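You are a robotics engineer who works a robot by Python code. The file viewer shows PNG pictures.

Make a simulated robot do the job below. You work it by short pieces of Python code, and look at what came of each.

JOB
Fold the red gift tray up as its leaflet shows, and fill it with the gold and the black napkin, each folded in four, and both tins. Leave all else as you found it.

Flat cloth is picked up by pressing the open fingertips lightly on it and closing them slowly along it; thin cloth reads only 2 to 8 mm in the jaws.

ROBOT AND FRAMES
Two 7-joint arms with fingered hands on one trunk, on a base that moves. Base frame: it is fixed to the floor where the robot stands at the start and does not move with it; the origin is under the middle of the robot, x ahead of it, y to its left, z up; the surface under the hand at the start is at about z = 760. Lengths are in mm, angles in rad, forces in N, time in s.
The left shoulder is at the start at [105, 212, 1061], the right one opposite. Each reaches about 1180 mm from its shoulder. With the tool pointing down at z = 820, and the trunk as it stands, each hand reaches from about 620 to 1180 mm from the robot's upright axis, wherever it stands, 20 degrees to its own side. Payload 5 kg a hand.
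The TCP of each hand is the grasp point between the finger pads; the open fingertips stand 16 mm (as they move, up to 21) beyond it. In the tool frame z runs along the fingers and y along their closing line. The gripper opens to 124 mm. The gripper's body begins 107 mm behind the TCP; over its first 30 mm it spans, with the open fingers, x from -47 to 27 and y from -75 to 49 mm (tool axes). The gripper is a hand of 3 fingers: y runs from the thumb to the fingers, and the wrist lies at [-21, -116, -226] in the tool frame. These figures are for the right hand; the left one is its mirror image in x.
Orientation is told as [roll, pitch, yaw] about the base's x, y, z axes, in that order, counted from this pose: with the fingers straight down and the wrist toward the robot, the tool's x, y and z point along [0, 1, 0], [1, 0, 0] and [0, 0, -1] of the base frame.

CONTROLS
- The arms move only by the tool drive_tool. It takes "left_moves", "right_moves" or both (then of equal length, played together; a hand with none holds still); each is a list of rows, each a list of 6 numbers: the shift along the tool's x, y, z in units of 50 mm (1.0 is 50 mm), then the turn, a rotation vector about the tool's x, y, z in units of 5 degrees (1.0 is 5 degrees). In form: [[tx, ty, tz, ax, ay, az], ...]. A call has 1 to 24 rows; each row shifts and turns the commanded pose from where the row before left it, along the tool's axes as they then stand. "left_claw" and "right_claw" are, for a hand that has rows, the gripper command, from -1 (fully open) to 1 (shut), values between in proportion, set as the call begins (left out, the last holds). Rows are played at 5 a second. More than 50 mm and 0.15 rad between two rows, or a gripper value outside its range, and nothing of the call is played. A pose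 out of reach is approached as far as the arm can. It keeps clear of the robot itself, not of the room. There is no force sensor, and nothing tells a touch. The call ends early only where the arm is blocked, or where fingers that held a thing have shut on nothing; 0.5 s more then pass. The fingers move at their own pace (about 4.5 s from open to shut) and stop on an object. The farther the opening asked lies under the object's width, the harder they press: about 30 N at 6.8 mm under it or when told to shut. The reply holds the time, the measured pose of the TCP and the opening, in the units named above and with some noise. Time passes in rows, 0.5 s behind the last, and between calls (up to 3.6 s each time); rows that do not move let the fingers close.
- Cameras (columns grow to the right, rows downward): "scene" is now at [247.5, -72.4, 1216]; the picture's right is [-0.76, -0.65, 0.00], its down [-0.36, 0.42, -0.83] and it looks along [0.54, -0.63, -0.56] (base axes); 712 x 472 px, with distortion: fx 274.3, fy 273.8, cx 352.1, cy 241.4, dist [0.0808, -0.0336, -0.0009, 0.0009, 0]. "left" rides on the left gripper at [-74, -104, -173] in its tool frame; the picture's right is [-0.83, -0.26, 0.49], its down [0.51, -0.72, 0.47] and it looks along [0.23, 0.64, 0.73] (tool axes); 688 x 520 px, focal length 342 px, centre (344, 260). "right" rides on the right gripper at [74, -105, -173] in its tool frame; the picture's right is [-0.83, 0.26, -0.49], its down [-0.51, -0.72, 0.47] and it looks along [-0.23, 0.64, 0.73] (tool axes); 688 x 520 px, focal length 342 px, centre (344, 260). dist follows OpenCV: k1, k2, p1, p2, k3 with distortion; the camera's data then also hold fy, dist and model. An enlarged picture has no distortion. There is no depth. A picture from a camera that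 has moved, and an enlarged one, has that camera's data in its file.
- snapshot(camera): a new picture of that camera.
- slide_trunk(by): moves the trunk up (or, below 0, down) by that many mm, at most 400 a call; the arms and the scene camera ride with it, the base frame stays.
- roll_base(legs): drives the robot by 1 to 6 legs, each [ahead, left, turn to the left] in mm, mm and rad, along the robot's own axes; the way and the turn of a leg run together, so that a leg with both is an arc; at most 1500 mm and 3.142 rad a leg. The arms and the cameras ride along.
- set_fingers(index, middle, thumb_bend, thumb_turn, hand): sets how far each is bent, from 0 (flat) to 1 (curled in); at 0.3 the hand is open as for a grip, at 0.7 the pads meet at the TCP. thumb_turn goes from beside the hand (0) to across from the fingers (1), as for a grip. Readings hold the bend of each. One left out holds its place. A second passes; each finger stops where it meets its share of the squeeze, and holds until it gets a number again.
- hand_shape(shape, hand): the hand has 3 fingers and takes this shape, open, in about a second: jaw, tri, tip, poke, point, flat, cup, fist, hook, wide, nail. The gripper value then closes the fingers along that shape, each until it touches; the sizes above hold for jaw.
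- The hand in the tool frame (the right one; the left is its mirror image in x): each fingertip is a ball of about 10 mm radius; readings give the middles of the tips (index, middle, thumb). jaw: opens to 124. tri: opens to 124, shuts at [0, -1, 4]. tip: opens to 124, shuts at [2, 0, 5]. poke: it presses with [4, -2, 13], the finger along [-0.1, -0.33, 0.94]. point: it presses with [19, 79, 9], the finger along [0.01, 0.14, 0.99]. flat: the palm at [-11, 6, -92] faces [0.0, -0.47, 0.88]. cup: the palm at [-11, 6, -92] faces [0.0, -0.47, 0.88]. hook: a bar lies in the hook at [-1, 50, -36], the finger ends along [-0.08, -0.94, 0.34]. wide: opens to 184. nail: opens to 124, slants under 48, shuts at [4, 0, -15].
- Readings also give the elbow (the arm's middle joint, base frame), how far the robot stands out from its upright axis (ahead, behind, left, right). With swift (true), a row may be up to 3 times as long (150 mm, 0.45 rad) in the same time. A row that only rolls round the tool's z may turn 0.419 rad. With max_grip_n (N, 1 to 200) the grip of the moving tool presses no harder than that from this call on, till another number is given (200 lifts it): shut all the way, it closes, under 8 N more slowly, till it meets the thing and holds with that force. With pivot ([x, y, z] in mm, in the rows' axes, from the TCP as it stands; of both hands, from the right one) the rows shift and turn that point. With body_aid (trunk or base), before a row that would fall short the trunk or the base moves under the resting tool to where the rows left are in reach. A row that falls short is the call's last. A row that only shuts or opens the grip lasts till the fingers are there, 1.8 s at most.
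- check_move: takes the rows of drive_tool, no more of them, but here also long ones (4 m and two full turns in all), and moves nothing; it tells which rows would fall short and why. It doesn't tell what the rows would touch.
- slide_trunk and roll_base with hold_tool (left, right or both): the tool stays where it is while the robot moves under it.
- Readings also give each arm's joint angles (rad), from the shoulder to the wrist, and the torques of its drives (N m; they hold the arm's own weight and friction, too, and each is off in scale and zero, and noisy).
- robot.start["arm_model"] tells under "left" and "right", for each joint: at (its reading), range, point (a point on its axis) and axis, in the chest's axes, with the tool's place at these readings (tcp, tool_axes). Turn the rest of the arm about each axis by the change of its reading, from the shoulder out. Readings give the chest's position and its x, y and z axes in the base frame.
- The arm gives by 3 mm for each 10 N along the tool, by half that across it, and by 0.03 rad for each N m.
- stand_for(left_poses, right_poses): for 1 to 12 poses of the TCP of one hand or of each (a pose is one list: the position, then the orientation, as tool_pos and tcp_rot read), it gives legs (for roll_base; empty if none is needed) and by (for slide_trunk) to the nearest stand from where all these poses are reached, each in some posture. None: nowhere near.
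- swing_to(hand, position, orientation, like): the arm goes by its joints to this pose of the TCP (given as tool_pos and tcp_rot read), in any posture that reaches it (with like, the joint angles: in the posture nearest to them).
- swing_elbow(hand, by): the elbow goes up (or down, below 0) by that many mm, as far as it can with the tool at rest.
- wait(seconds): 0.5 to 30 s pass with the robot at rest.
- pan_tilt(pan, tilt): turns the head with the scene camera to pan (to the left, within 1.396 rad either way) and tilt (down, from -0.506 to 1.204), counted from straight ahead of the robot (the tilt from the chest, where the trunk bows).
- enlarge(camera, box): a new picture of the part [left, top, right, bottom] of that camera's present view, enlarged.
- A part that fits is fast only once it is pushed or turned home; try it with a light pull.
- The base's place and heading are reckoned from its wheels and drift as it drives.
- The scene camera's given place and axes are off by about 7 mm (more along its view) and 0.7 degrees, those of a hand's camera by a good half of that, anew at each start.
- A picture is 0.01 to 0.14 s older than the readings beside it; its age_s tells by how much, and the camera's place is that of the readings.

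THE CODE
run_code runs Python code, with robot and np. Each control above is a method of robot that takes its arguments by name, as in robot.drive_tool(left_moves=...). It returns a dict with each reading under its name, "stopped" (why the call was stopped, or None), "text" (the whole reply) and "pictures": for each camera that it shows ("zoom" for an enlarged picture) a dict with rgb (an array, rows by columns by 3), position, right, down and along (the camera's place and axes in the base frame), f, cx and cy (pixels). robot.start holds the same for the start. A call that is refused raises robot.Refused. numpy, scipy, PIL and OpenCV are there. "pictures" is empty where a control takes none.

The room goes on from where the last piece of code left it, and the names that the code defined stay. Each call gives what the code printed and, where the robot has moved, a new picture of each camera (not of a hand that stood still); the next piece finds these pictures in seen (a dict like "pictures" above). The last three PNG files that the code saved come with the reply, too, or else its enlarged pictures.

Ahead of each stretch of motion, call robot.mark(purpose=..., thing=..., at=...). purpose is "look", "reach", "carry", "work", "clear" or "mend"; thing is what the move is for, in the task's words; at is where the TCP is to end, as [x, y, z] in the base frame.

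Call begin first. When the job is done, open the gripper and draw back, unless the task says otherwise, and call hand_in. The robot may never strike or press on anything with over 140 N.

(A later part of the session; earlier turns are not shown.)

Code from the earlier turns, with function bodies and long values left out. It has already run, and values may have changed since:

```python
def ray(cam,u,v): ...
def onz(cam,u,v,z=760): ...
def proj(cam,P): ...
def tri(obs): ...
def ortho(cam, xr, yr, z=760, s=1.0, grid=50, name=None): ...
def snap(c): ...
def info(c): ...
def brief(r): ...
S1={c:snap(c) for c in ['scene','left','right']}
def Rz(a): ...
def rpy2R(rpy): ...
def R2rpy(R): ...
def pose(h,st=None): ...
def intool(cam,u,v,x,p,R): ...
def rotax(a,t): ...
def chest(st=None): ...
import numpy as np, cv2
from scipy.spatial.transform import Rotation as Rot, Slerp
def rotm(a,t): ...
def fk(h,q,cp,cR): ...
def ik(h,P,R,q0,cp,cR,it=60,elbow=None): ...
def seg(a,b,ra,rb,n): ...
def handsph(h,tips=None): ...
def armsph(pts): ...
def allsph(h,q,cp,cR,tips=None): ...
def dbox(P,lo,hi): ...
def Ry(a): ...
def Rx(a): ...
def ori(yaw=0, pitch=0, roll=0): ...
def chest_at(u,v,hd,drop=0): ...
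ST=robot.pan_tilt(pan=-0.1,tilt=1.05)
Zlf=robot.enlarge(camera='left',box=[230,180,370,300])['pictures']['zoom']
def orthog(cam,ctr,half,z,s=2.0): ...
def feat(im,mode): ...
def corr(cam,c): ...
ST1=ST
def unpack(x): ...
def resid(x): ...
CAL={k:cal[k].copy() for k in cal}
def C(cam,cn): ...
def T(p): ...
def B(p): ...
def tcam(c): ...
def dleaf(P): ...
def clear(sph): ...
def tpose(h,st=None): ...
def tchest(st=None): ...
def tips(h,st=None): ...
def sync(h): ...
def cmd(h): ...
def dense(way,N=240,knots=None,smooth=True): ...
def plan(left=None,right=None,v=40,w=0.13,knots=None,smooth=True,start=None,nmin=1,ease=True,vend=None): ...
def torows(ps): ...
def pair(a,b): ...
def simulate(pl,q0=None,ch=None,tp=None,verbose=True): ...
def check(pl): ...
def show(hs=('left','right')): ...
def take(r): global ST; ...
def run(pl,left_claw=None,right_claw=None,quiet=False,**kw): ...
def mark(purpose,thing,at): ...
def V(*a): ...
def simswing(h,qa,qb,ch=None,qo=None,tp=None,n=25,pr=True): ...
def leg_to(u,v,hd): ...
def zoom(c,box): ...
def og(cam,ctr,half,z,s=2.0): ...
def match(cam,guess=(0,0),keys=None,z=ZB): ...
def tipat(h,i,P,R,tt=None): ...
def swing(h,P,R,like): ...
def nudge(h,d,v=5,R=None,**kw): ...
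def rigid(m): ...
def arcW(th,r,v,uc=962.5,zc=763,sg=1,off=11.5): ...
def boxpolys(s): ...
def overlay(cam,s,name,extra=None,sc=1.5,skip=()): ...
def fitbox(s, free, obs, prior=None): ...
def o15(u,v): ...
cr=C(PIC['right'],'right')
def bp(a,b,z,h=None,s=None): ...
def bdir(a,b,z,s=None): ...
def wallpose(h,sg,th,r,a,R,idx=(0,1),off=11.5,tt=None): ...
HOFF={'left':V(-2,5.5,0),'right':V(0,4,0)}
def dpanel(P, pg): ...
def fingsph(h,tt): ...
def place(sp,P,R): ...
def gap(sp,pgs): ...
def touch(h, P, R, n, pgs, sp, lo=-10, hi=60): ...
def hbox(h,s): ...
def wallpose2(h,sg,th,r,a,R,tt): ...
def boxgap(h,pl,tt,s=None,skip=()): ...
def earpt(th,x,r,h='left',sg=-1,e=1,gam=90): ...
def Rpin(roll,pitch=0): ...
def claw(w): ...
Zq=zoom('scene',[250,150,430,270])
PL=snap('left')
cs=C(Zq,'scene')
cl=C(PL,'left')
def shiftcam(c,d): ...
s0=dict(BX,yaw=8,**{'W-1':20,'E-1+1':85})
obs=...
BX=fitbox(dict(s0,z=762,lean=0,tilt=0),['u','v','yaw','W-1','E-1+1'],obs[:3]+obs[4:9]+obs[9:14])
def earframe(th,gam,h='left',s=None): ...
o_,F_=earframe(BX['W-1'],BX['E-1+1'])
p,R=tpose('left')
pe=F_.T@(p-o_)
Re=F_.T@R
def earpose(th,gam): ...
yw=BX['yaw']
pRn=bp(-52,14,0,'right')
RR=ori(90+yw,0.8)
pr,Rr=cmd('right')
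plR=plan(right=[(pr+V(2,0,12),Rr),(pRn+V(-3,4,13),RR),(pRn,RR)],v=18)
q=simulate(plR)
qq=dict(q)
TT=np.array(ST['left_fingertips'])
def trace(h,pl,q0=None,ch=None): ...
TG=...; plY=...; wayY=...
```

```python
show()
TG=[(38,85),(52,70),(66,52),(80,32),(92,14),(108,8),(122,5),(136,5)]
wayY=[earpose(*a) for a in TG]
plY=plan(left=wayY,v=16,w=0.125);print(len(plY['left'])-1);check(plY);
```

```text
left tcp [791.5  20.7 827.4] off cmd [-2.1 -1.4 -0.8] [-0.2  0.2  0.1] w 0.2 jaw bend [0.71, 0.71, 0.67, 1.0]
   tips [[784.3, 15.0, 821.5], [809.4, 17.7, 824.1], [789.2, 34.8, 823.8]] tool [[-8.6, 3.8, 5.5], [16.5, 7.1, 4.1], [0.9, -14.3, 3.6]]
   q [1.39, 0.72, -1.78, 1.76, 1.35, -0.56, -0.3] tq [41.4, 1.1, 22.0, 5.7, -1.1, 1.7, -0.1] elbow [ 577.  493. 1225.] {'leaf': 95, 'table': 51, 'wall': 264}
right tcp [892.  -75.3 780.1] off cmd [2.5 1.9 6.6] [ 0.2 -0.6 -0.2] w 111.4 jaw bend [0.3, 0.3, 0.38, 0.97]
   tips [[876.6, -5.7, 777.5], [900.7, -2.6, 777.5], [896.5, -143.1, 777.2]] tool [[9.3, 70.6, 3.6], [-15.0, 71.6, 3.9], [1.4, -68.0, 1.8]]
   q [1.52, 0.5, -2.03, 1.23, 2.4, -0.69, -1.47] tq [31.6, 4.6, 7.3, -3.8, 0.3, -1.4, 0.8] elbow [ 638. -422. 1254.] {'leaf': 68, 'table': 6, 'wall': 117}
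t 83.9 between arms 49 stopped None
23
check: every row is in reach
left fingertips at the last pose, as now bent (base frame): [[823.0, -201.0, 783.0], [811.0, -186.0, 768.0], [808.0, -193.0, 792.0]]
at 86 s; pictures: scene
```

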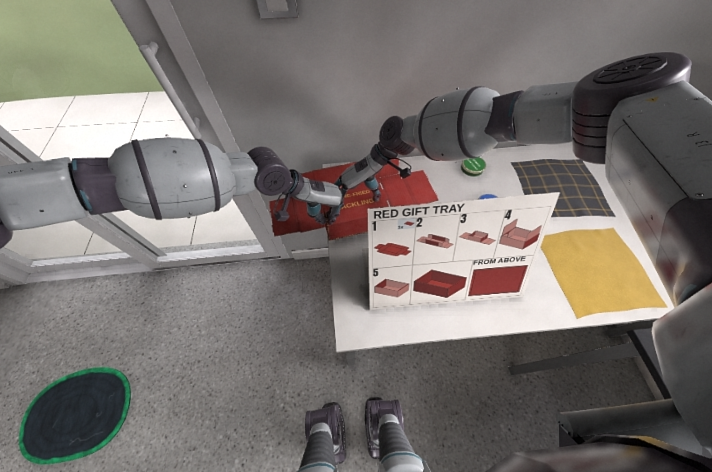

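```python
mark('work','hold the floor of the red gift tray',pRn);run(plR)
mark('work','fold up the near long wall of the red gift tray',wayY[-1][0])
run(plan(left=wayY[:5],v=14,w=0.11,vend=0.6),max_grip_n=22);show(('right',))
def look(s,box=(250,140,450,273),hs=('left',),sc=1.5):
    global Zq,PL,PR,cs,cl,cr
    Zq=zoom('scene',box);cs=C(Zq,'scene');overlay(cs,s,'a.png',np.vstack([tips('left')-HOFF['left'],tips('right')-HOFF['right']]),sc=sc)
    if 'left' in hs: PL=snap('left');cl=shiftcam(C(PL,'left'),HOFF['left']);overlay(cl,s,'b.png',tips('left')-HOFF['left'],sc=sc)
    if 'right' in hs: PR=snap('right');cr=shiftcam(C(PR,'right'),HOFF['right']);overlay(cr,s,'c.png',tips('right')-HOFF['right'],sc=sc)
look(dict(BX,**{'W-1':92,'E-1+1':14,'W+1':73}),hs=('left','right'))
```

```text
right tcp [ 922.2 -117.9  780.1] off cmd [0.4 0.3 5.6] [ 0.4 -0.1 -0.1] w 124.0 jaw bend [0.3, 0.3, 0.3, 0.97]
   tips [[902.5, -49.4, 778.0], [926.6, -44.4, 777.5], [933.8, -188.4, 776.1]] tool [[9.3, 70.6, 3.6], [-15.3, 71.9, 4.2], [-0.9, -71.5, 2.5]]
   q [1.49, 0.5, -1.97, 1.08, 2.44, -0.85, -1.63] tq [35.5, 5.6, 10.6, -6.0, -0.2, 0.2, 0.7] elbow [ 636. -418. 1240.] {'leaf': 74, 'table': 5, 'wall': 77}
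t 88.1 between arms 96 stopped None
left tcp [816.7  86.7 804.1] off cmd [ 0.5 -1.6  1.6] [-0.4 -0.7 -0.2] w 0.0 jaw bend [0.72, 0.7, 0.67, 1.0]
   tips [[816.0, 80.6, 809.6], [823.3, 89.5, 788.2], [801.0, 83.6, 800.9]] tool [[-7.5, -1.5, 3.0], [14.7, 8.2, 4.6], [3.1, -15.4, 4.3]]
   q [0.76, 0.89, -1.27, 1.64, 2.45, -0.05, -0.2] tq [26.0, 16.5, 16.5, 9.7, -0.8, 0.6, -0.3] elbow [ 410.  557. 1101.] {'leaf': 174, 'table': 59, 'wall': 228}
t 92.2 between arms 138 stopped None
right tcp [ 923.  -118.5  780.2] off cmd [ 1.2 -0.3  5.7] [ 0.3 -0.4 -0.3] w 114.4 jaw bend [0.3, 0.29, 0.36, 0.97]
   tips [[903.5, -49.9, 777.9], [926.7, -44.4, 778.3], [933.4, -187.6, 776.6]] tool [[9.3, 70.6, 3.6], [-14.5, 72.7, 3.4], [-0.2, -70.0, 2.3]]
   q [1.49, 0.5, -1.98, 1.08, 2.44, -0.85, -1.62] tq [34.5, 2.5, 9.1, -4.8, 0.1, -0.6, 0.8] elbow [ 636. -418. 1241.] {'leaf': 74, 'table': 6, 'wall': 78}
t 92.2 between arms 138 stopped None
at 93 s; pictures: scene, right, left, a.png, b.png, c.png
```

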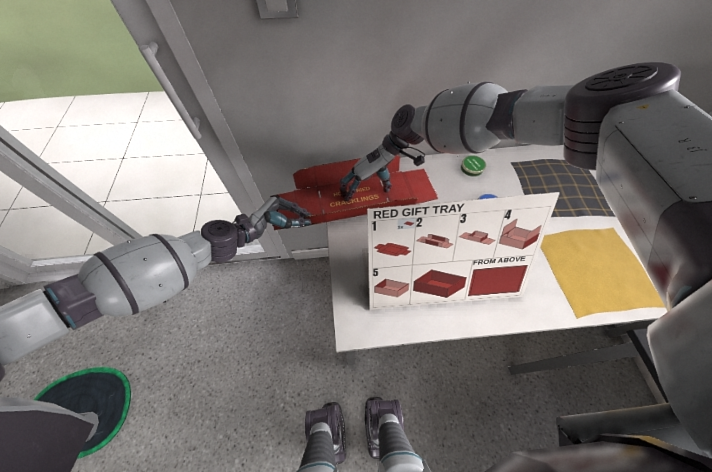

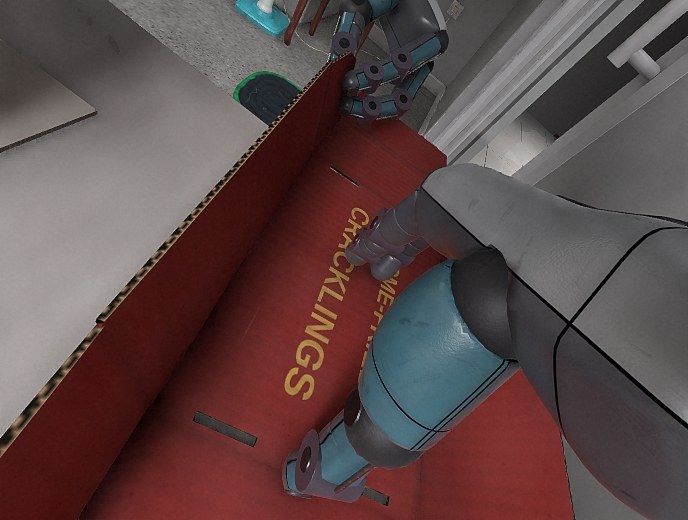

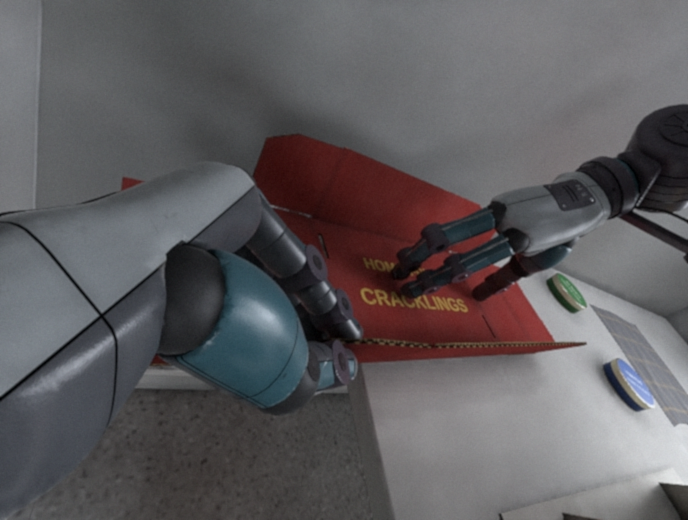

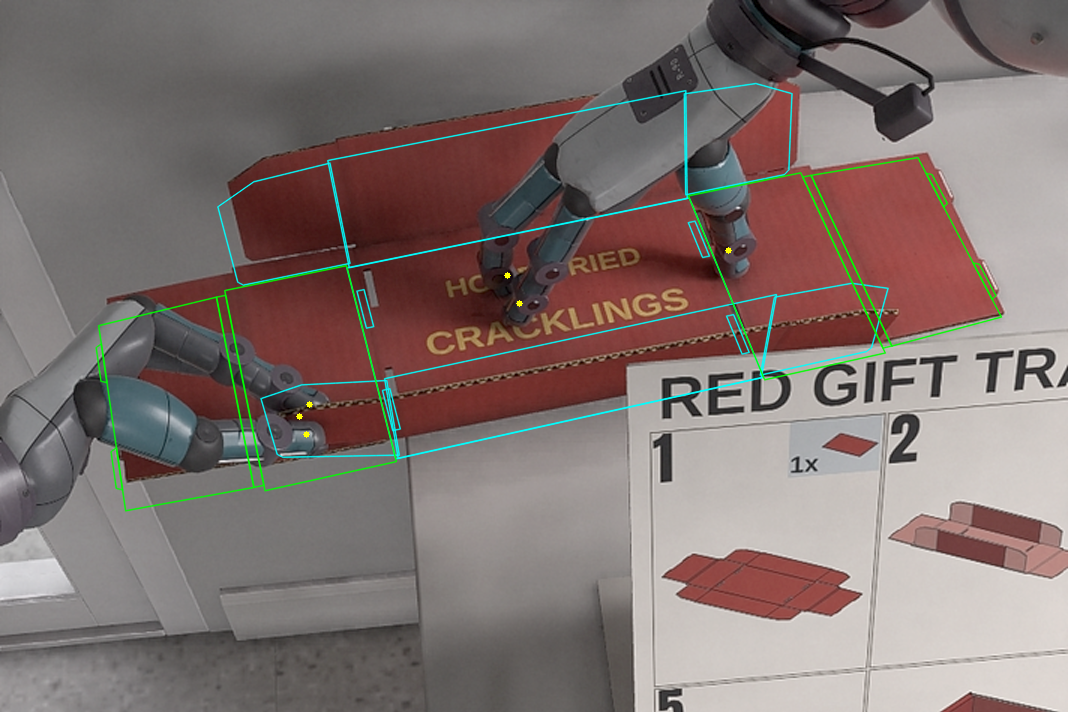

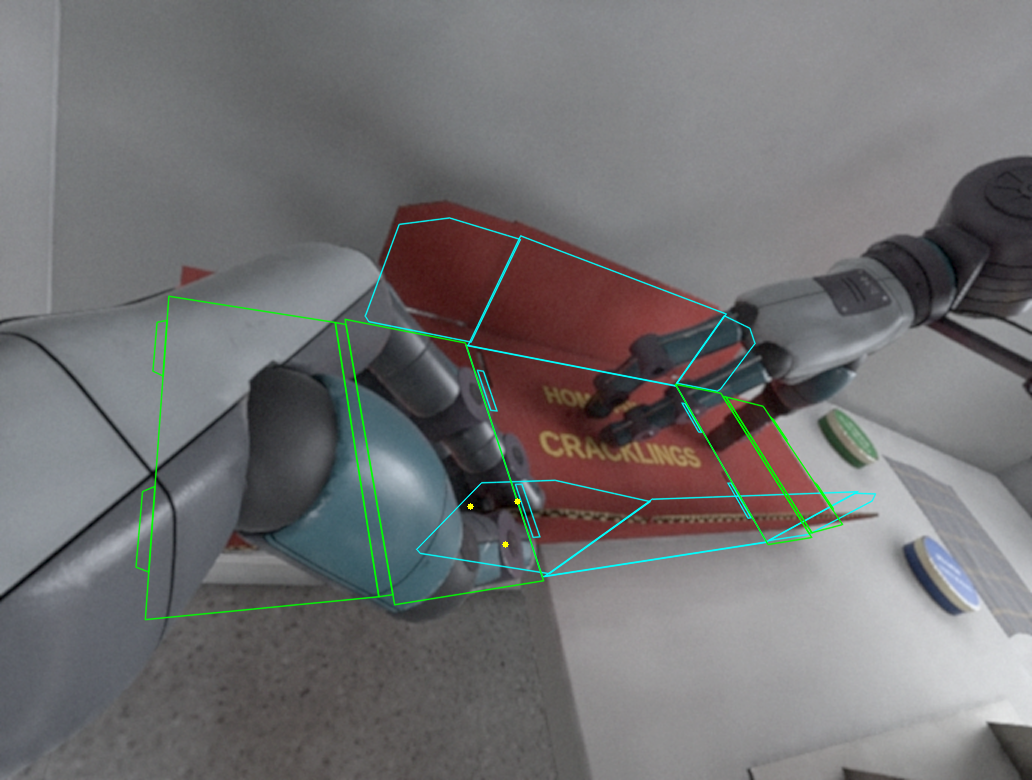

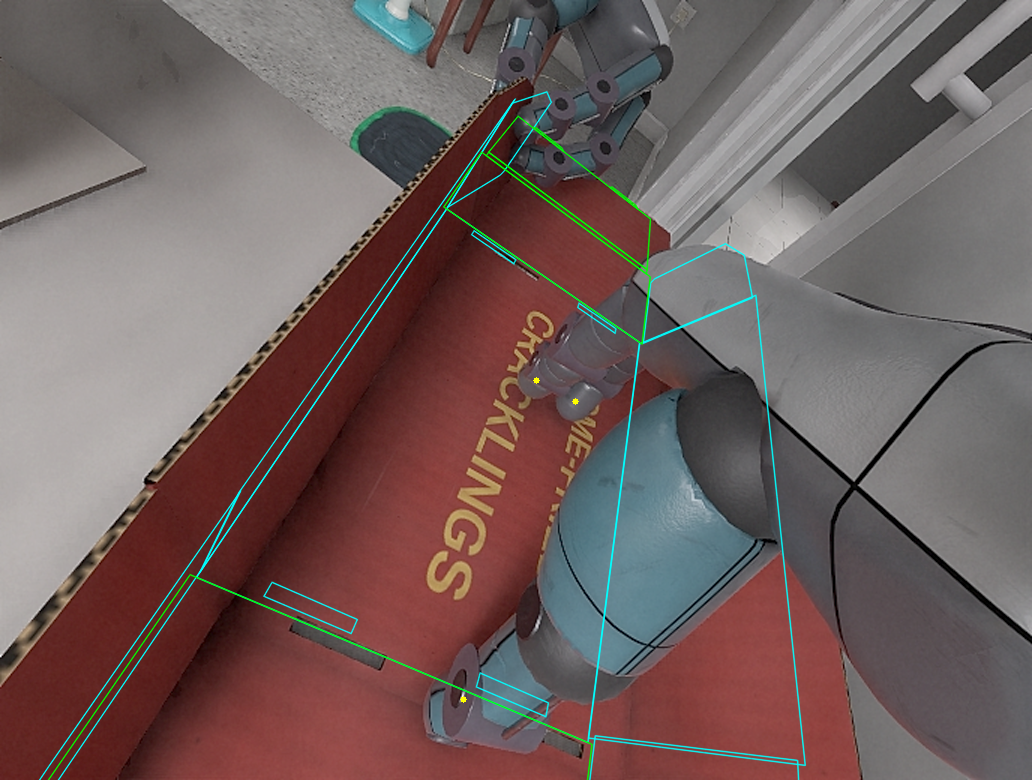

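```python
obs=[(cs,'I+1',1,o15(127,481)),(cs,'I+1',2,o15(108,299)),(cs,'I-1',2,o15(929,154)),(cs,'I-1',1,o15(1003,314)),(cs,'W+1',2,o15(336,137)),(cs,'slot+1+1',2,o15(363,271)),(cs,'W-1',(1,2),o15(450,384)),(cs,'W-1',(1,2),o15(700,339)),(cs,'E-1-1',3,o15(897,311)),
 (cr,'slot-1-1',2,o15(291,630)),(cr,'slot-1-1',1,o15(382,670)),(cr,'W-1',1,o15(150,482))]
BX=fitbox(dict(BX,**{'W-1':80,'E-1+1':0}),['u','v','yaw','W+1','W-1'],obs)
o_,F_=earframe(BX['W-1'],2);p,R=tpose('left')
pe=F_.T@(p-o_);Re=F_.T@R;print(pe.round(1),Re.round(2),((tips('left')-o_)@F_).round(1))
def earpose2(th,lead,gam=0):
    o,F=earframe(th,gam);o2,F2=earframe(th+lead,gam)
    return (o+F@pe+V(0,0.8,0.3),F2@Re)
TT=np.array(ST['left_fingertips'])
TG=[(92,2),(106,4),(120,6),(132,7)]
wayY2=[earpose2(*a) for a in TG]
for (t,g),(P_,R_) in zip(TG,wayY2):
    pg=hbox('left',dict(BX,**{'W-1':t}));sp=place(np.vstack([handsph('left')]+fingsph('left',TT)),P_,R_)
    print(t,P_.round(),round(gap(sp,[pg['O+1'],pg['I+1']])),round(gap(sp,[pg['W+1'],pg['E+1+1']])),'right gap',round(gap(place(np.vstack(fingsph('right',ST['right_fingertips'])),*tpose('right')),[hbox('right',dict(BX,**{'W-1':t}))[k] for k in('W-1','E-1-1')])))
plY=plan(left=wayY2,v=12,w=0.1);simulate(plY);check(plY);
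```

```text
{'u': 914.5, 'v': -77.1, 'yaw': 7.0, 'W+1': 72.1, 'W-1': 71.9} res [0.7, -1.6, -0.2, -1.7, -2.4, -3.5, 0.4, -3.6, 0.5, -0.1, 0.3, -1.7, -0.3, 1.3, 2.0, -2.6, -2.1, -2.7, -4.4, -3.2, -1.4, -2.0]
[55.7 40.6 12.7] [[ 0.45 -0.05 -0.89]
 [-0.83 -0.4  -0.39]
 [-0.34  0.91 -0.22]] [[49.7 46.2 13.2]
 [57.7 23.3 14.2]
 [54.  42.5 -3.4]]
92 [829.  90. 801.] 11 100 right gap 52
106 [839.  91. 797.] 7 84 right gap 34
120 [846.  92. 790.] -9 72 right gap 16
132 [852.  92. 783.] -18 69 right gap 3
sim left 14 rows {'leaf': 174, 'table': 56, 'wall': 126, 'err': 0, 'dq': 1} q [ 1.4   0.64 -2.09  1.17  2.84 -0.77  0.73] elbow [ 592.  466. 1215.]
between arms 123
check: every row is in reach
left fingertips at the last pose, as now bent (base frame): [[840.0, -208.0, 784.0], [826.0, -195.0, 770.0], [829.0, -200.0, 796.0]]
at 95 s; pictures: scene
```

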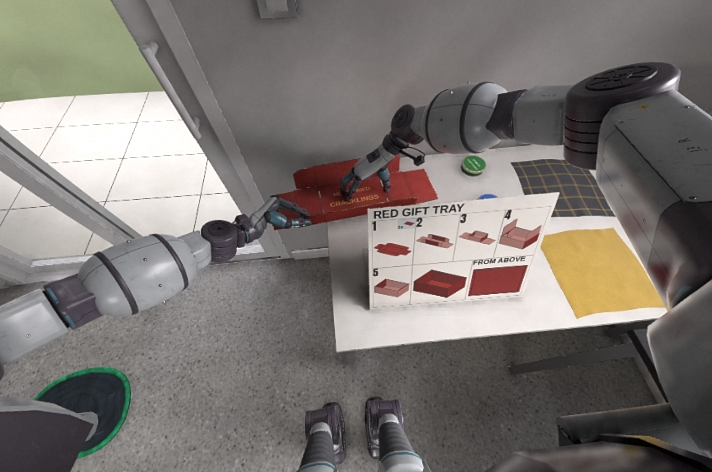

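```python
def earpose3(th,lead,gh):
    o,F=earframe(th,2);o2,F2=earframe(th+lead,gh)
    return (o+F@pe+V(0,0.8,0.3),F2@Re)
TG=[(92,2,-2),(106,3,-5),(120,4,-7),(133,5,-8)]
wayY2=[earpose3(*a) for a in TG]
for a,(P_,R_) in zip(TG,wayY2):
    pg=hbox('left',dict(BX,**{'W-1':a[0]}));sp=place(np.vstack([handsph('left')]+fingsph('left',TT)),P_,R_)
    print(a,round(gap(sp,[pg['O+1'],pg['I+1']])),end=' ')
plY=plan(left=wayY2,v=12,w=0.1);simulate(plY)
mark('work','fold up the near long wall of the red gift tray',wayY2[-1][0])
run(plY);show(('right',))
look(dict(BX,**{'W-1':130,'E-1+1':5}),hs=('left','right'))
```

```text
(92, 2, -2) 10 (106, 3, -5) 6 (120, 4, -7) -1 (133, 5, -8) -17 sim left 13 rows {'leaf': 174, 'table': 55, 'wall': 139, 'err': 0, 'dq': 1} q [ 1.5   0.65 -2.22  1.3   2.84 -0.59  0.84] elbow [ 601.  470. 1250.]
between arms 122
left tcp [854.5  93.  783.2] off cmd [1.  1.  2.2] [-0.2 -0.9 -0. ] w 0.0 jaw bend [0.72, 0.7, 0.67, 1.0]
   tips [[860.2, 87.9, 786.1], [843.6, 93.4, 771.8], [847.3, 87.4, 797.6]] tool [[-7.5, -1.5, 3.0], [13.2, 7.3, 4.4], [1.0, -16.5, 4.3]]
   q [1.33, 0.72, -1.89, 1.3, 2.44, -0.66, 1.08] tq [35.4, 1.5, 13.8, 6.3, -0.5, 0.2, 0.3] elbow [ 564.  497. 1202.] {'leaf': 202, 'table': 56, 'wall': 141}
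t 98.3 between arms 122 stopped None
right tcp [ 923.  -117.7  780.4] off cmd [1.2 0.5 5.9] [ 0.3 -0.2 -0.2] w 112.4 jaw bend [0.3, 0.3, 0.38, 0.97]
   tips [[904.2, -49.0, 777.5], [927.5, -45.4, 777.1], [933.1, -185.8, 777.0]] tool [[8.5, 70.7, 4.2], [-15.1, 70.8, 4.7], [0.1, -68.9, 2.1]]
   q [1.49, 0.5, -1.98, 1.07, 2.44, -0.85, -1.63] tq [31.2, 2.9, 7.7, -4.6, 0.0, -0.8, 0.8] elbow [ 636. -417. 1240.] {'leaf': 75, 'table': 6, 'wall': 78}
t 98.3 between arms 122 stopped None
at 99 s; pictures: scene, left, a.png, b.png, c.png
```

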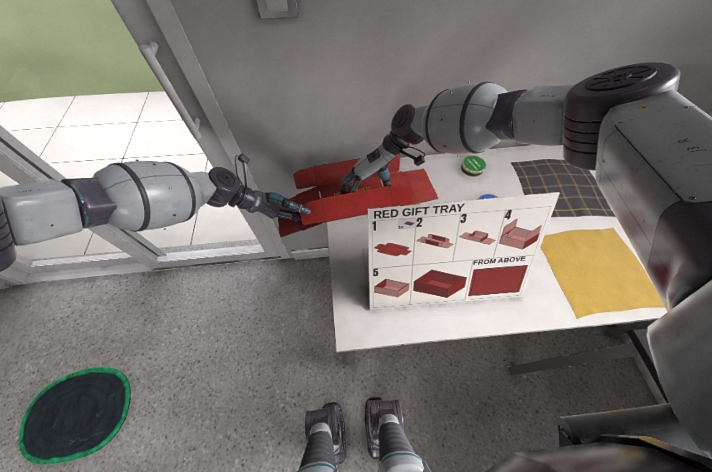

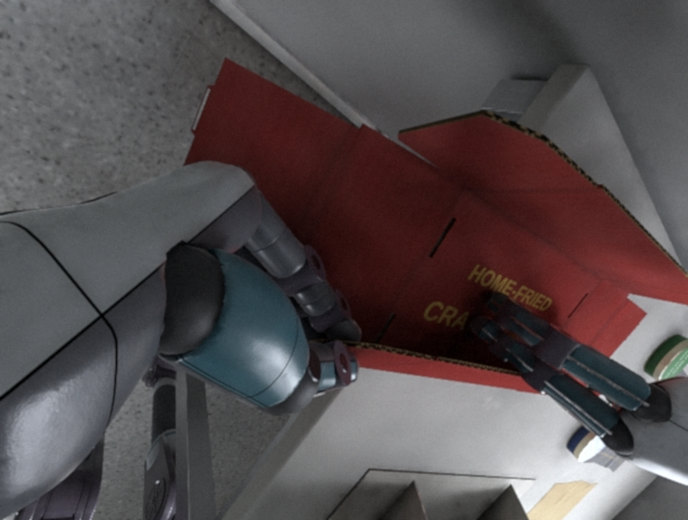

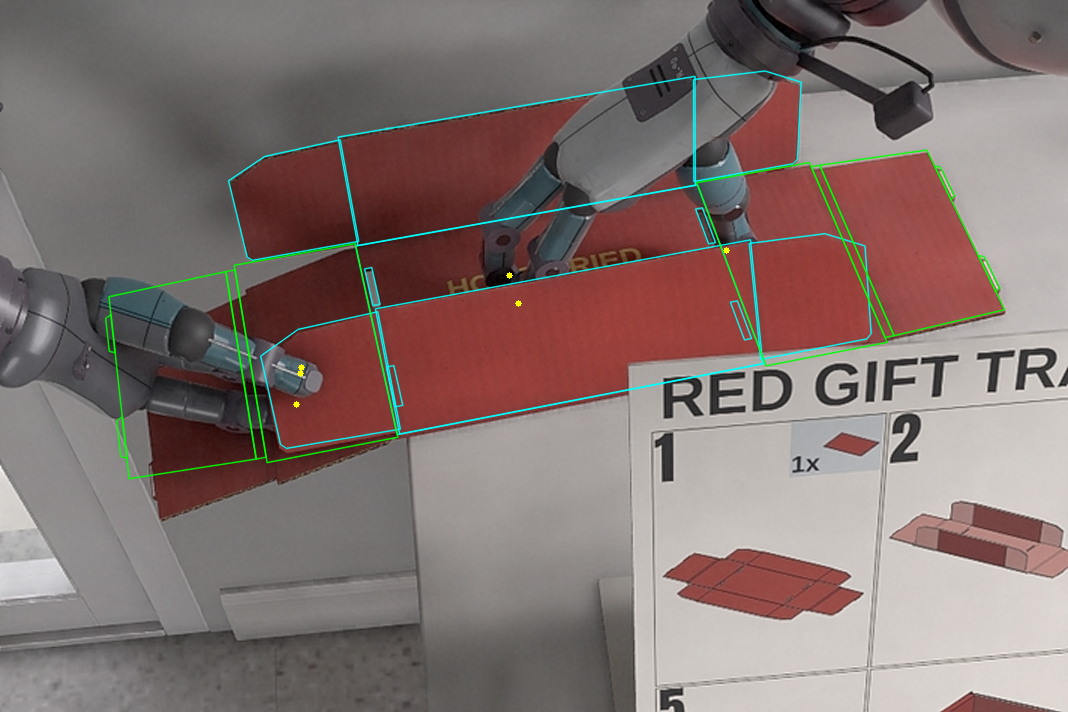

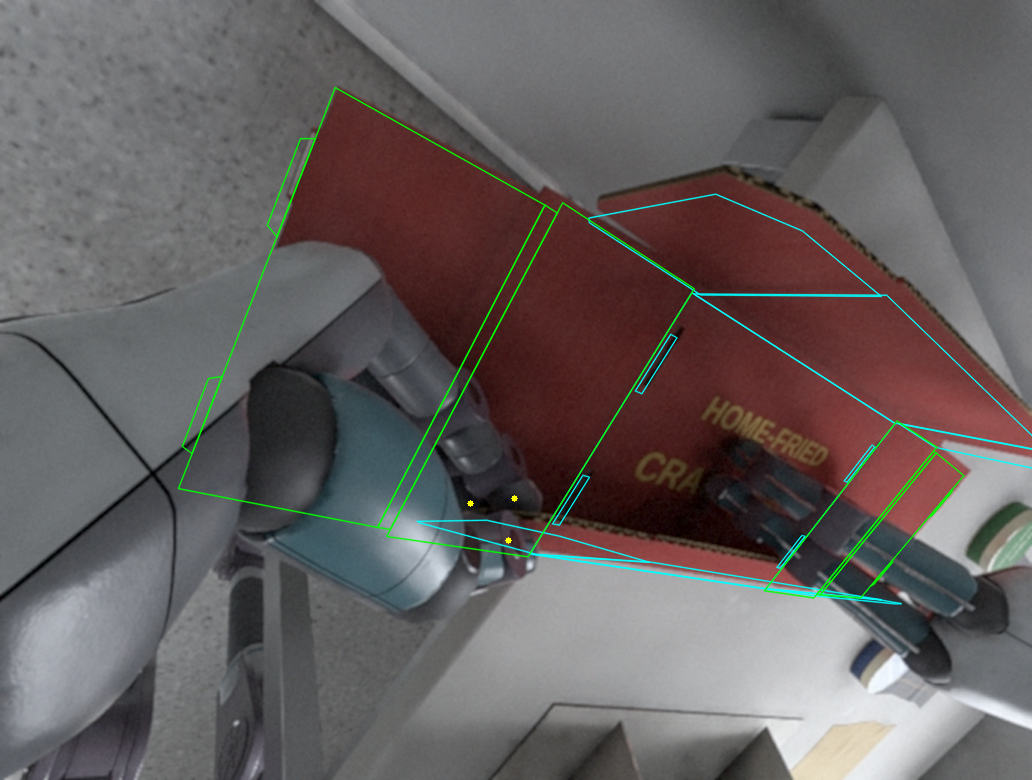

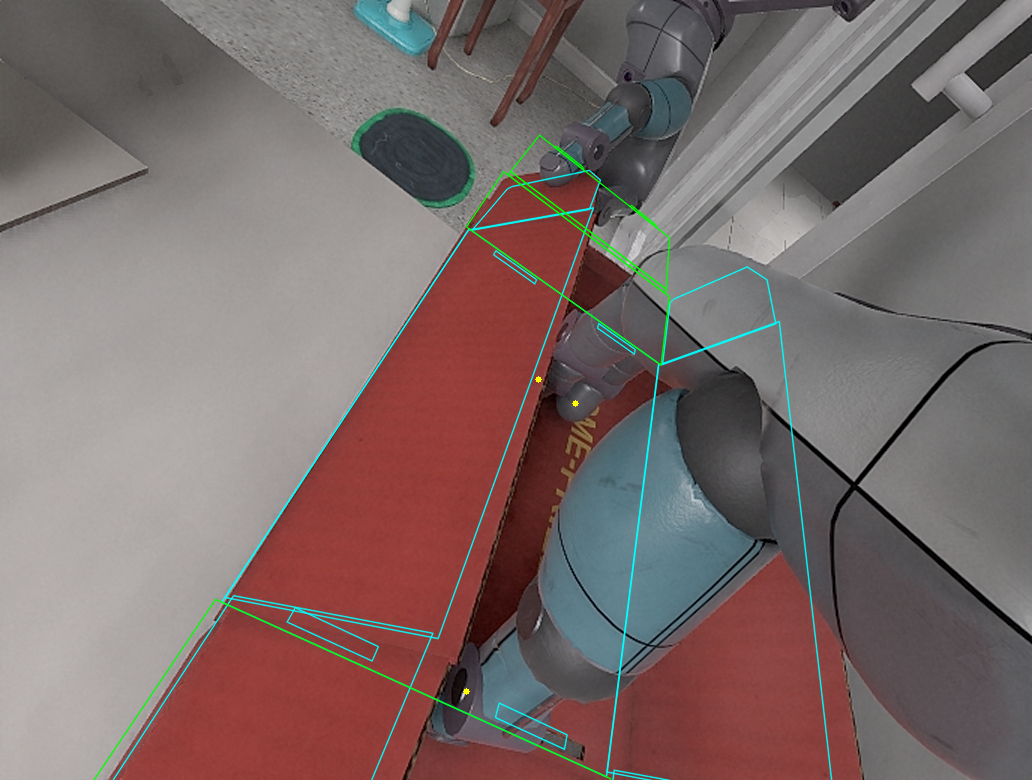

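```python
Zlc=zoom('left',[230,180,400,420])
def tl(cam,u,v,x,st): 
    p,R=pose('left',st);return intool(corr(cam,CAL['left']),u,v,x,p,R).round(1)
print('open pip',tl(Zlf,357,175,-21,ST1),'dip',tl(Zlf,439,246,-20,ST1),'th ip',tl(S1['left'],366,440,-15,ST1),'th mcp',tl(S1['left'],321,384,-15,ST1))
print('shut pip',tl(PL,315,263,-21,ST),'dip',tl(PL,342,302,-20,ST),'th ip',tl(PL,343,364,-15,ST))
p,R=tpose('left');print(ST['left_fingertips'])
```

```text
open pip [-21.   56.5 -41.3] dip [-20.   62.6 -15.1] th ip [-15.  -69.5 -29. ] th mcp [-15.  -51.  -56.2]
shut pip [-21.   20.1 -39.7] dip [-20.    5.2 -15.1] th ip [-15.  -35.7 -27.7]
[[-7.5, -1.5, 3.0], [13.2, 7.3, 4.4], [1.0, -16.5, 4.3]]
at 101 s; pictures: 133_zoom.png
```

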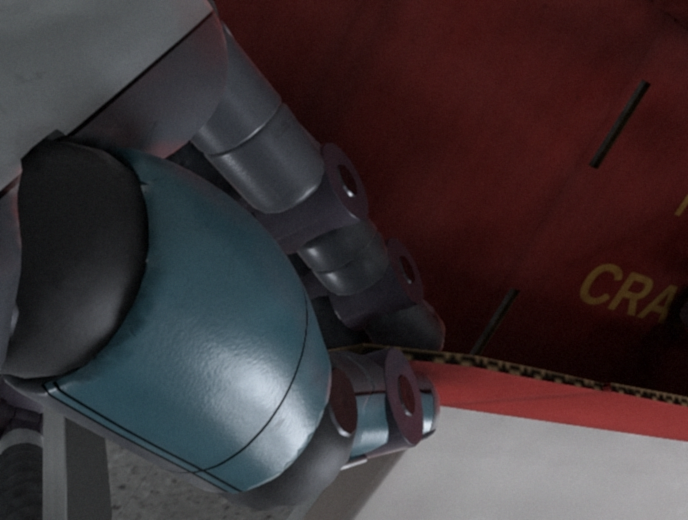

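```python
def fingsph(h,tt):
    s=1 if h=='right' else -1;t=np.array(tt,float)
    f=np.clip((t[2][1]+72)/56,-0.6,1.1)
    b=np.array([0,-29,-121.]);ip=t[2]+V(0,2.5-21.5*f,-31.5);mcp=V(0,-51+9*f,-57-3*f)
    return [np.array(seg(t[0],[9*s,38,-100],9.5,13.5,16)),np.array(seg(t[1],[-16*s,38,-100],9.5,13.5,16)),np.array(seg(t[2],ip,10,14,7)+seg(ip,mcp,13,15,5)+seg(mcp,b,18,22,7))]
def jawtips(h,w):
    s=1 if h=='right' else -1
    return np.array([[8.5*s,w/2+9,5],[-16*s,w/2+9.5,5],[0,-w/2-10.5,3.5]])
yw=BX['yaw']
back=[earpose3(115,0,-5),earpose3(97,-4,0)]
P1,R1=earpose3(78,-12,6)
RE=ori(yw-90,42,0)
out=[(P1,R1),(P1+bdir(42,-2,6),R1),(bp(215,-72,62,'left'),RE)]
pl1=plan(left=back,v=16,w=0.13,vend=0.9);pl2=plan(left=out,start={'left':back[-1]},v=22,w=0.13)
q=simulate(pl1);simulate(pl2,q);Q,E=trace('left',pl2,q['left']);print(Q[::2,4:].round(2).tolist())
print(boxgap('left',pl2,jawtips('left',30),dict(BX,**{'W-1':72,'E-1+1':55})))
```

```text
sim left 7 rows {'leaf': 185, 'table': 56, 'wall': 141, 'err': 0, 'dq': 1} q [ 1.09  0.88 -1.63  1.57  2.19 -0.16  0.54] elbow [ 481.  552. 1162.]
between arms 122
sim left 19 rows {'leaf': 177, 'table': 59, 'wall': 199, 'err': 0, 'dq': 2} q [ 0.52  0.62 -0.53  1.36  2.13 -1.14 -1.64] elbow [ 384.  471. 1002.]
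between arms 130
[[2.18, -0.14, 0.47], [2.12, -0.13, 0.18], [2.12, -0.2, -0.09], [2.16, -0.32, -0.27], [2.19, -0.5, -0.59], [2.2, -0.67, -0.86], [2.2, -0.82, -1.1], [2.18, -0.96, -1.32], [2.15, -1.08, -1.53], [2.13, -1.14, -1.64]]
[-3.0, -3.0, -2.0, -1.0, 4.0, 18.0, 21.0, 25.0, 30.0, 34.0, 34.0, 34.0, 34.0, 33.0, 32.0, 31.0, 30.0, 30.0, 30.0]
at 101 s; pictures: none, as the robot has not moved
```

```python
mark('clear','near long wall of the red gift tray',out[-1][0])
run(pl1,quiet=True)
pl2=plan(left=out,v=22,w=0.13);n=9
run({'left':pl2['left'][:n+1]},left_claw=claw(30),quiet=True)
run({'left':pl2['left'][n:]},left_claw=claw(4));show(('right',))
look(dict(BX,**{'W-1':72,'E-1+1':55}),hs=('left','right'))
```

```text
left tcp [814.6 130.8 822.6] off cmd [ 0.2 -1.2 -1.4] [-0.3 -0.2 -0.2] w 6.0 jaw bend [0.7, 0.69, 0.68, 1.0]
   tips [[806.9, 119.2, 826.9], [832.0, 121.0, 827.6], [813.8, 138.5, 811.6]] tool [[-9.0, 10.8, 3.9], [16.2, 12.0, 4.3], [0.1, -13.1, 3.0]]
   q [0.52, 0.61, -0.51, 1.36, 2.12, -1.16, -1.64] tq [30.9, 12.5, 15.3, 16.1, 1.4, -0.0, 0.2] elbow [384. 466. 999.] {'leaf': 209, 'table': 105, 'wall': 231}
t 108.0 between arms 167 stopped None
right tcp [ 923.5 -117.9  780.5] off cmd [1.7 0.2 6. ] [ 0.3 -0.4 -0.2] w 112.0 jaw bend [0.3, 0.3, 0.38, 0.97]
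   tips [[903.6, -48.3, 778.2], [926.7, -44.6, 776.8], [932.5, -185.2, 777.4]] tool [[9.5, 71.8, 3.6], [-13.9, 72.0, 5.2], [1.1, -67.9, 1.8]]
   q [1.49, 0.5, -1.98, 1.08, 2.44, -0.85, -1.62] tq [34.7, 2.0, 9.9, -5.2, 0.2, -0.7, 0.7] elbow [ 636. -418. 1241.] {'leaf': 76, 'table': 7, 'wall': 78}
t 108.0 between arms 167 stopped None
at 109 s; pictures: scene, left, a.png, b.png, c.png
```

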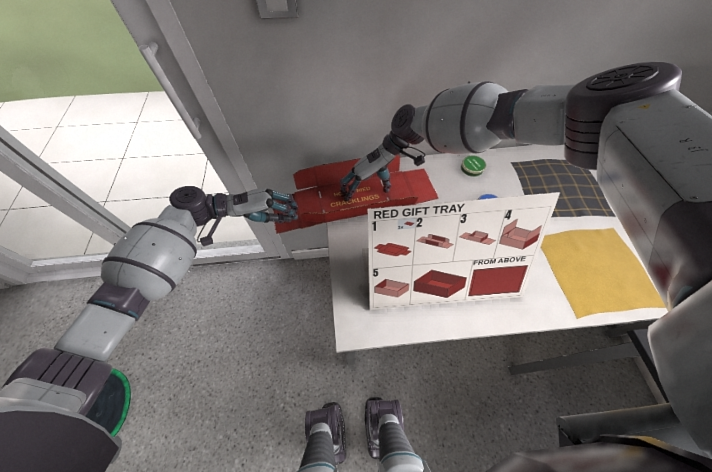

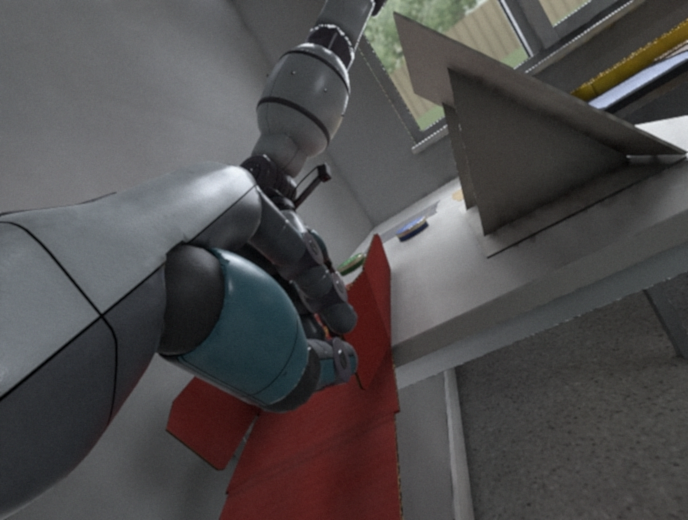

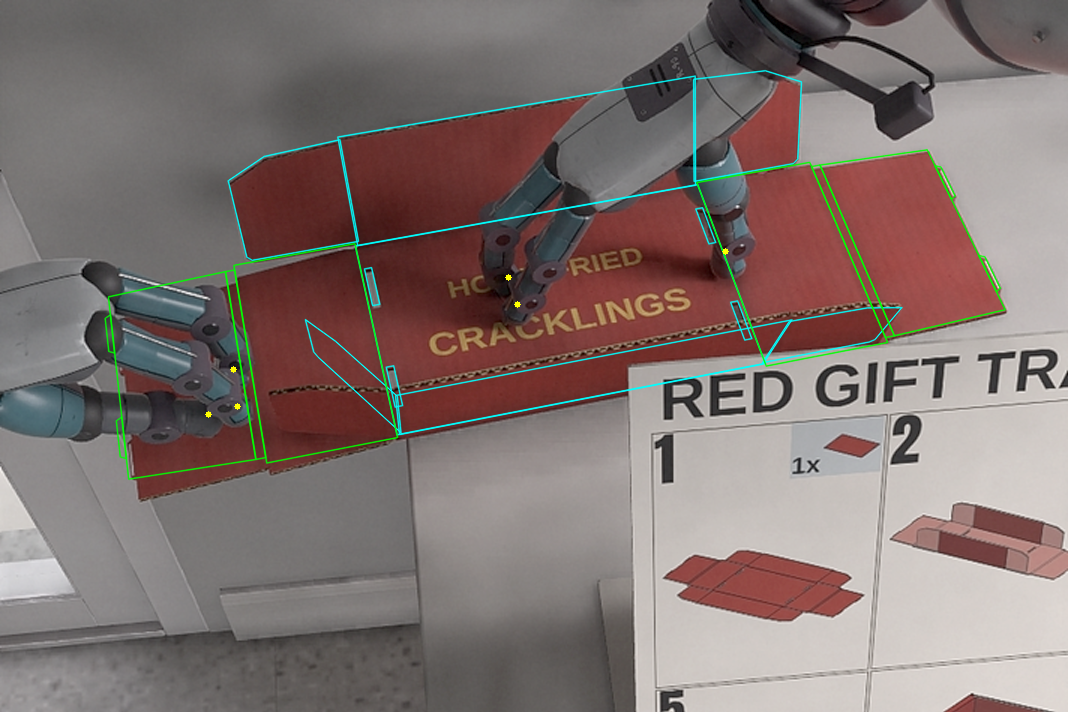

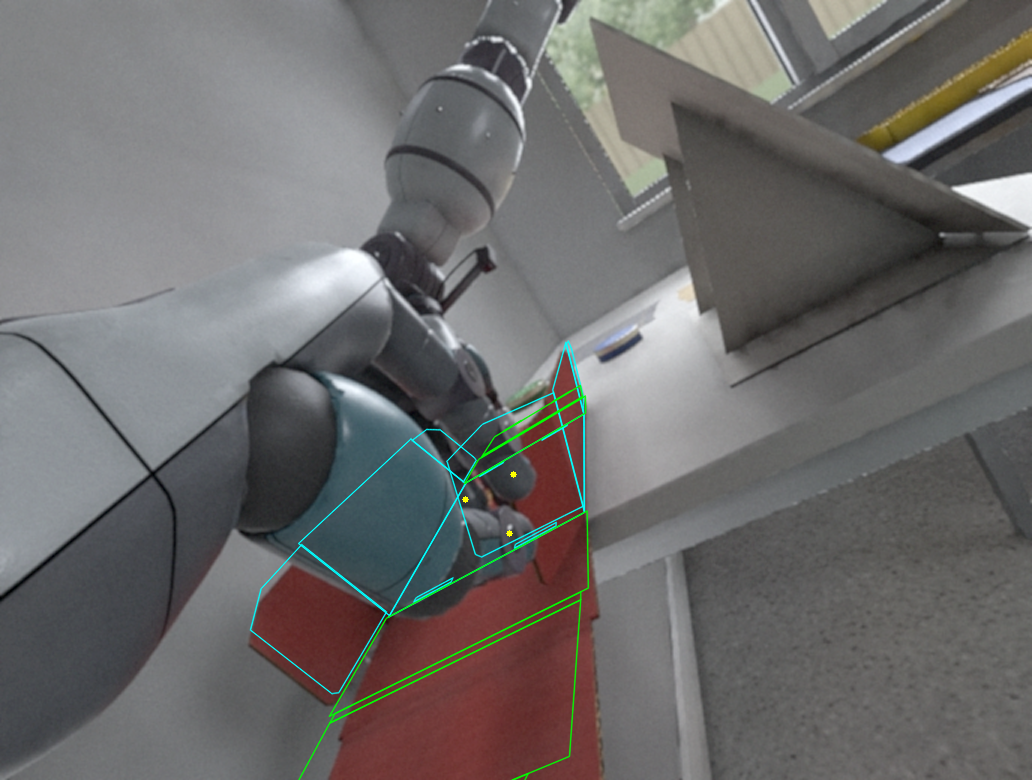

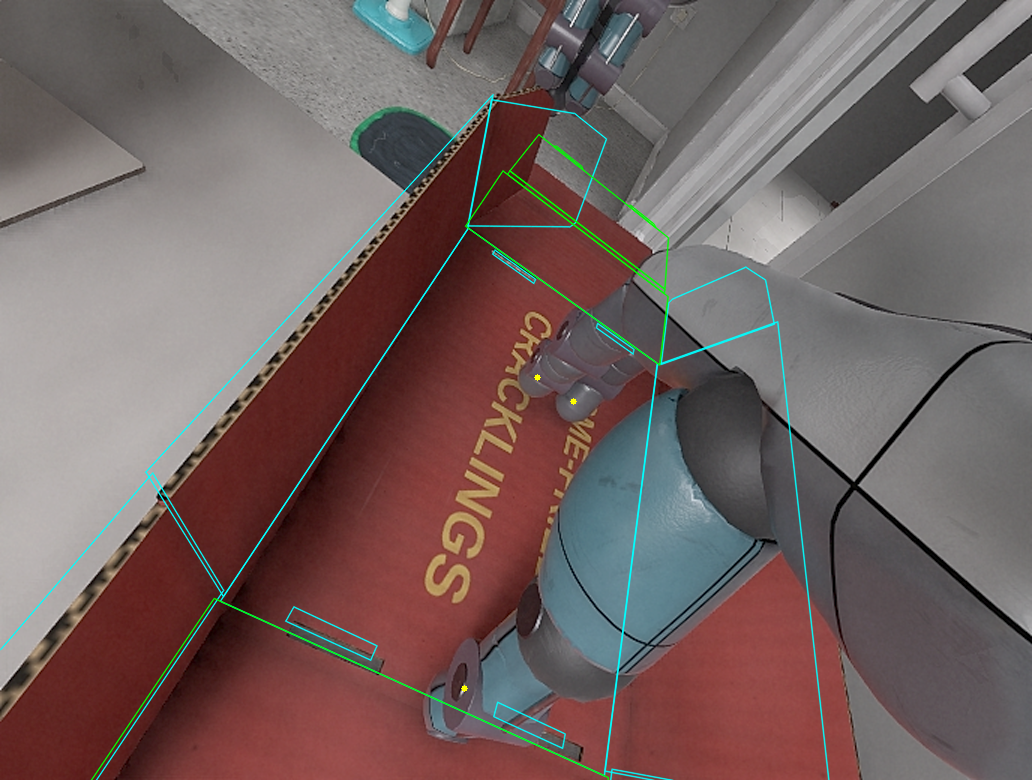

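```python
BX.update({'W-1':76,'W+1':73,'E-1+1':13,'O+1':-10,'u':914,'v':-77.5})
def earpush(h,sg,e,gam,x,r,R,tt,s=None):
    s=s or BX;th=s[f'W{sg:+d}'];t=np.radians(th);g=np.radians(gam)
    d=V(0,sg*np.cos(t),np.sin(t));n=V(0,-sg*np.sin(t),np.cos(t));A=V(e,0,0)
    ex=A*np.cos(g)+n*np.sin(g);no=A*np.sin(g)-n*np.cos(g)
    q=V(e*114,sg*76.5,-1)+d*r+ex*x
    P=bp(*q,h,s)-R@((np.array(tt[0])+np.array(tt[1]))/2)
    pg=hbox(h,dict(s,**{f'E{sg:+d}{e:+d}':gam}))
    return (touch(h,P,R,bdir(*no,s=s),[pg[f'E{sg:+d}{e:+d}']],np.vstack(fingsph(h,tt))),R)
def inbox(P,h=None,s=None):
    s=s or BX;d=Rz(np.radians(s['yaw'])).T@(np.array(P,float)-V(s['u'],s['v'],762)-(HOFF[h] if h else 0));return V(d[1],d[0],d[2])
TS=np.array(ST['left_fingertips'])
specE=[(13,54,42,42),(35,53,39,40),(60,51,35,36),(85,50,30,32),(110,51,26,28),(128,53,23,26),(143,54,22,25)]
wayE=[earpush('left',-1,1,g,x,r_,ori(yw-90,pt),TS) for g,x,r_,pt in specE]
for (g,x,r_,pt),(P_,R_) in zip(specE,wayE):
    pg=hbox('left',dict(BX,**{'E-1+1':g}));sp=place(np.vstack(fingsph('left',TS)),P_,R_)
    print(g,inbox(P_,'left').round(),'floor gap',round(gap(sp,[pg['floor'],pg['O+1'],pg['I+1']])),'wall gap',round(gap(sp,[pg['W-1'],pg['W+1'],pg['E+1+1']])))
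pre=(wayE[0][0]+bdir(22,-14,6),wayE[0][1])
pl=plan(left=[pre,(wayE[0][0]+bdir(0,-6,0),wayE[0][1])],v=16);print(boxgap('left',pl,TS))
plE=plan(left=[pre]+wayE[:1]+wayE[1:],v=13);simulate(plE)
```

```text
13 [ 184. -104.   32.] floor gap 31 wall gap 46
35 [181. -77.  36.] floor gap 26 wall gap 44
60 [167. -54.  38.] floor gap 27 wall gap 35
85 [143. -40.  37.] floor gap 23 wall gap 29
110 [123. -35.  35.] floor gap 18 wall gap 30
128 [108. -34.  33.] floor gap 13 wall gap 30
143 [ 95. -38.  31.] floor gap 12 wall gap 26
[10.0, 8.0, 8.0, 14.0, 16.0, 10.0, 6.0]
sim left 19 rows {'leaf': 155, 'table': 14, 'wall': 177, 'err': 0, 'dq': 0} q [ 0.73  0.5  -0.77  1.35  1.75 -0.97 -1.32] elbow [ 467.  414. 1012.]
between arms 39
at 109 s; pictures: none, as the robot has not moved
```

```python
mark('work','fold in the near ear at the left end of the red gift tray',wayE[-1][0])
run(plE);show(('right',))
look(dict(BX,**{'E-1+1':140}),hs=('right',))
```

```text
left tcp [862.7  15.9 792.1] off cmd [ 0.4 -1.2 -1. ] [-0.3 -0.3 -0.2] w 6.6 jaw bend [0.69, 0.69, 0.68, 1.0]
   tips [[855.8, 3.3, 791.9], [880.3, 5.3, 793.4], [861.6, 26.4, 783.8]] tool [[-8.4, 10.5, 5.1], [16.2, 11.9, 4.3], [0.1, -13.1, 3.0]]
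   q [0.73, 0.5, -0.78, 1.34, 1.77, -0.97, -1.33] tq [35.6, 3.5, 16.1, 16.0, 1.4, 0.4, 0.2] elbow [ 468.  414. 1012.] {'leaf': 156, 'table': 14, 'wall': 178}
t 113.3 between arms 38 stopped None
right tcp [ 923.3 -118.   780.4] off cmd [1.5 0.1 5.9] [ 0.3 -0.4 -0.1] w 110.4 jaw bend [0.3, 0.3, 0.38, 0.97]
   tips [[903.1, -48.4, 778.1], [928.1, -44.3, 776.9], [932.5, -186.8, 777.4]] tool [[9.5, 71.8, 3.6], [-15.8, 72.1, 5.0], [1.2, -69.4, 1.7]]
   q [1.49, 0.5, -1.98, 1.08, 2.44, -0.85, -1.63] tq [35.5, 2.8, 10.2, -4.5, 0.1, -0.4, 0.8] elbow [ 637. -419. 1241.] {'leaf': 75, 'table': 6, 'wall': 78}
t 113.3 between arms 38 stopped None
at 114 s; pictures: scene, left, a.png, c.png
```

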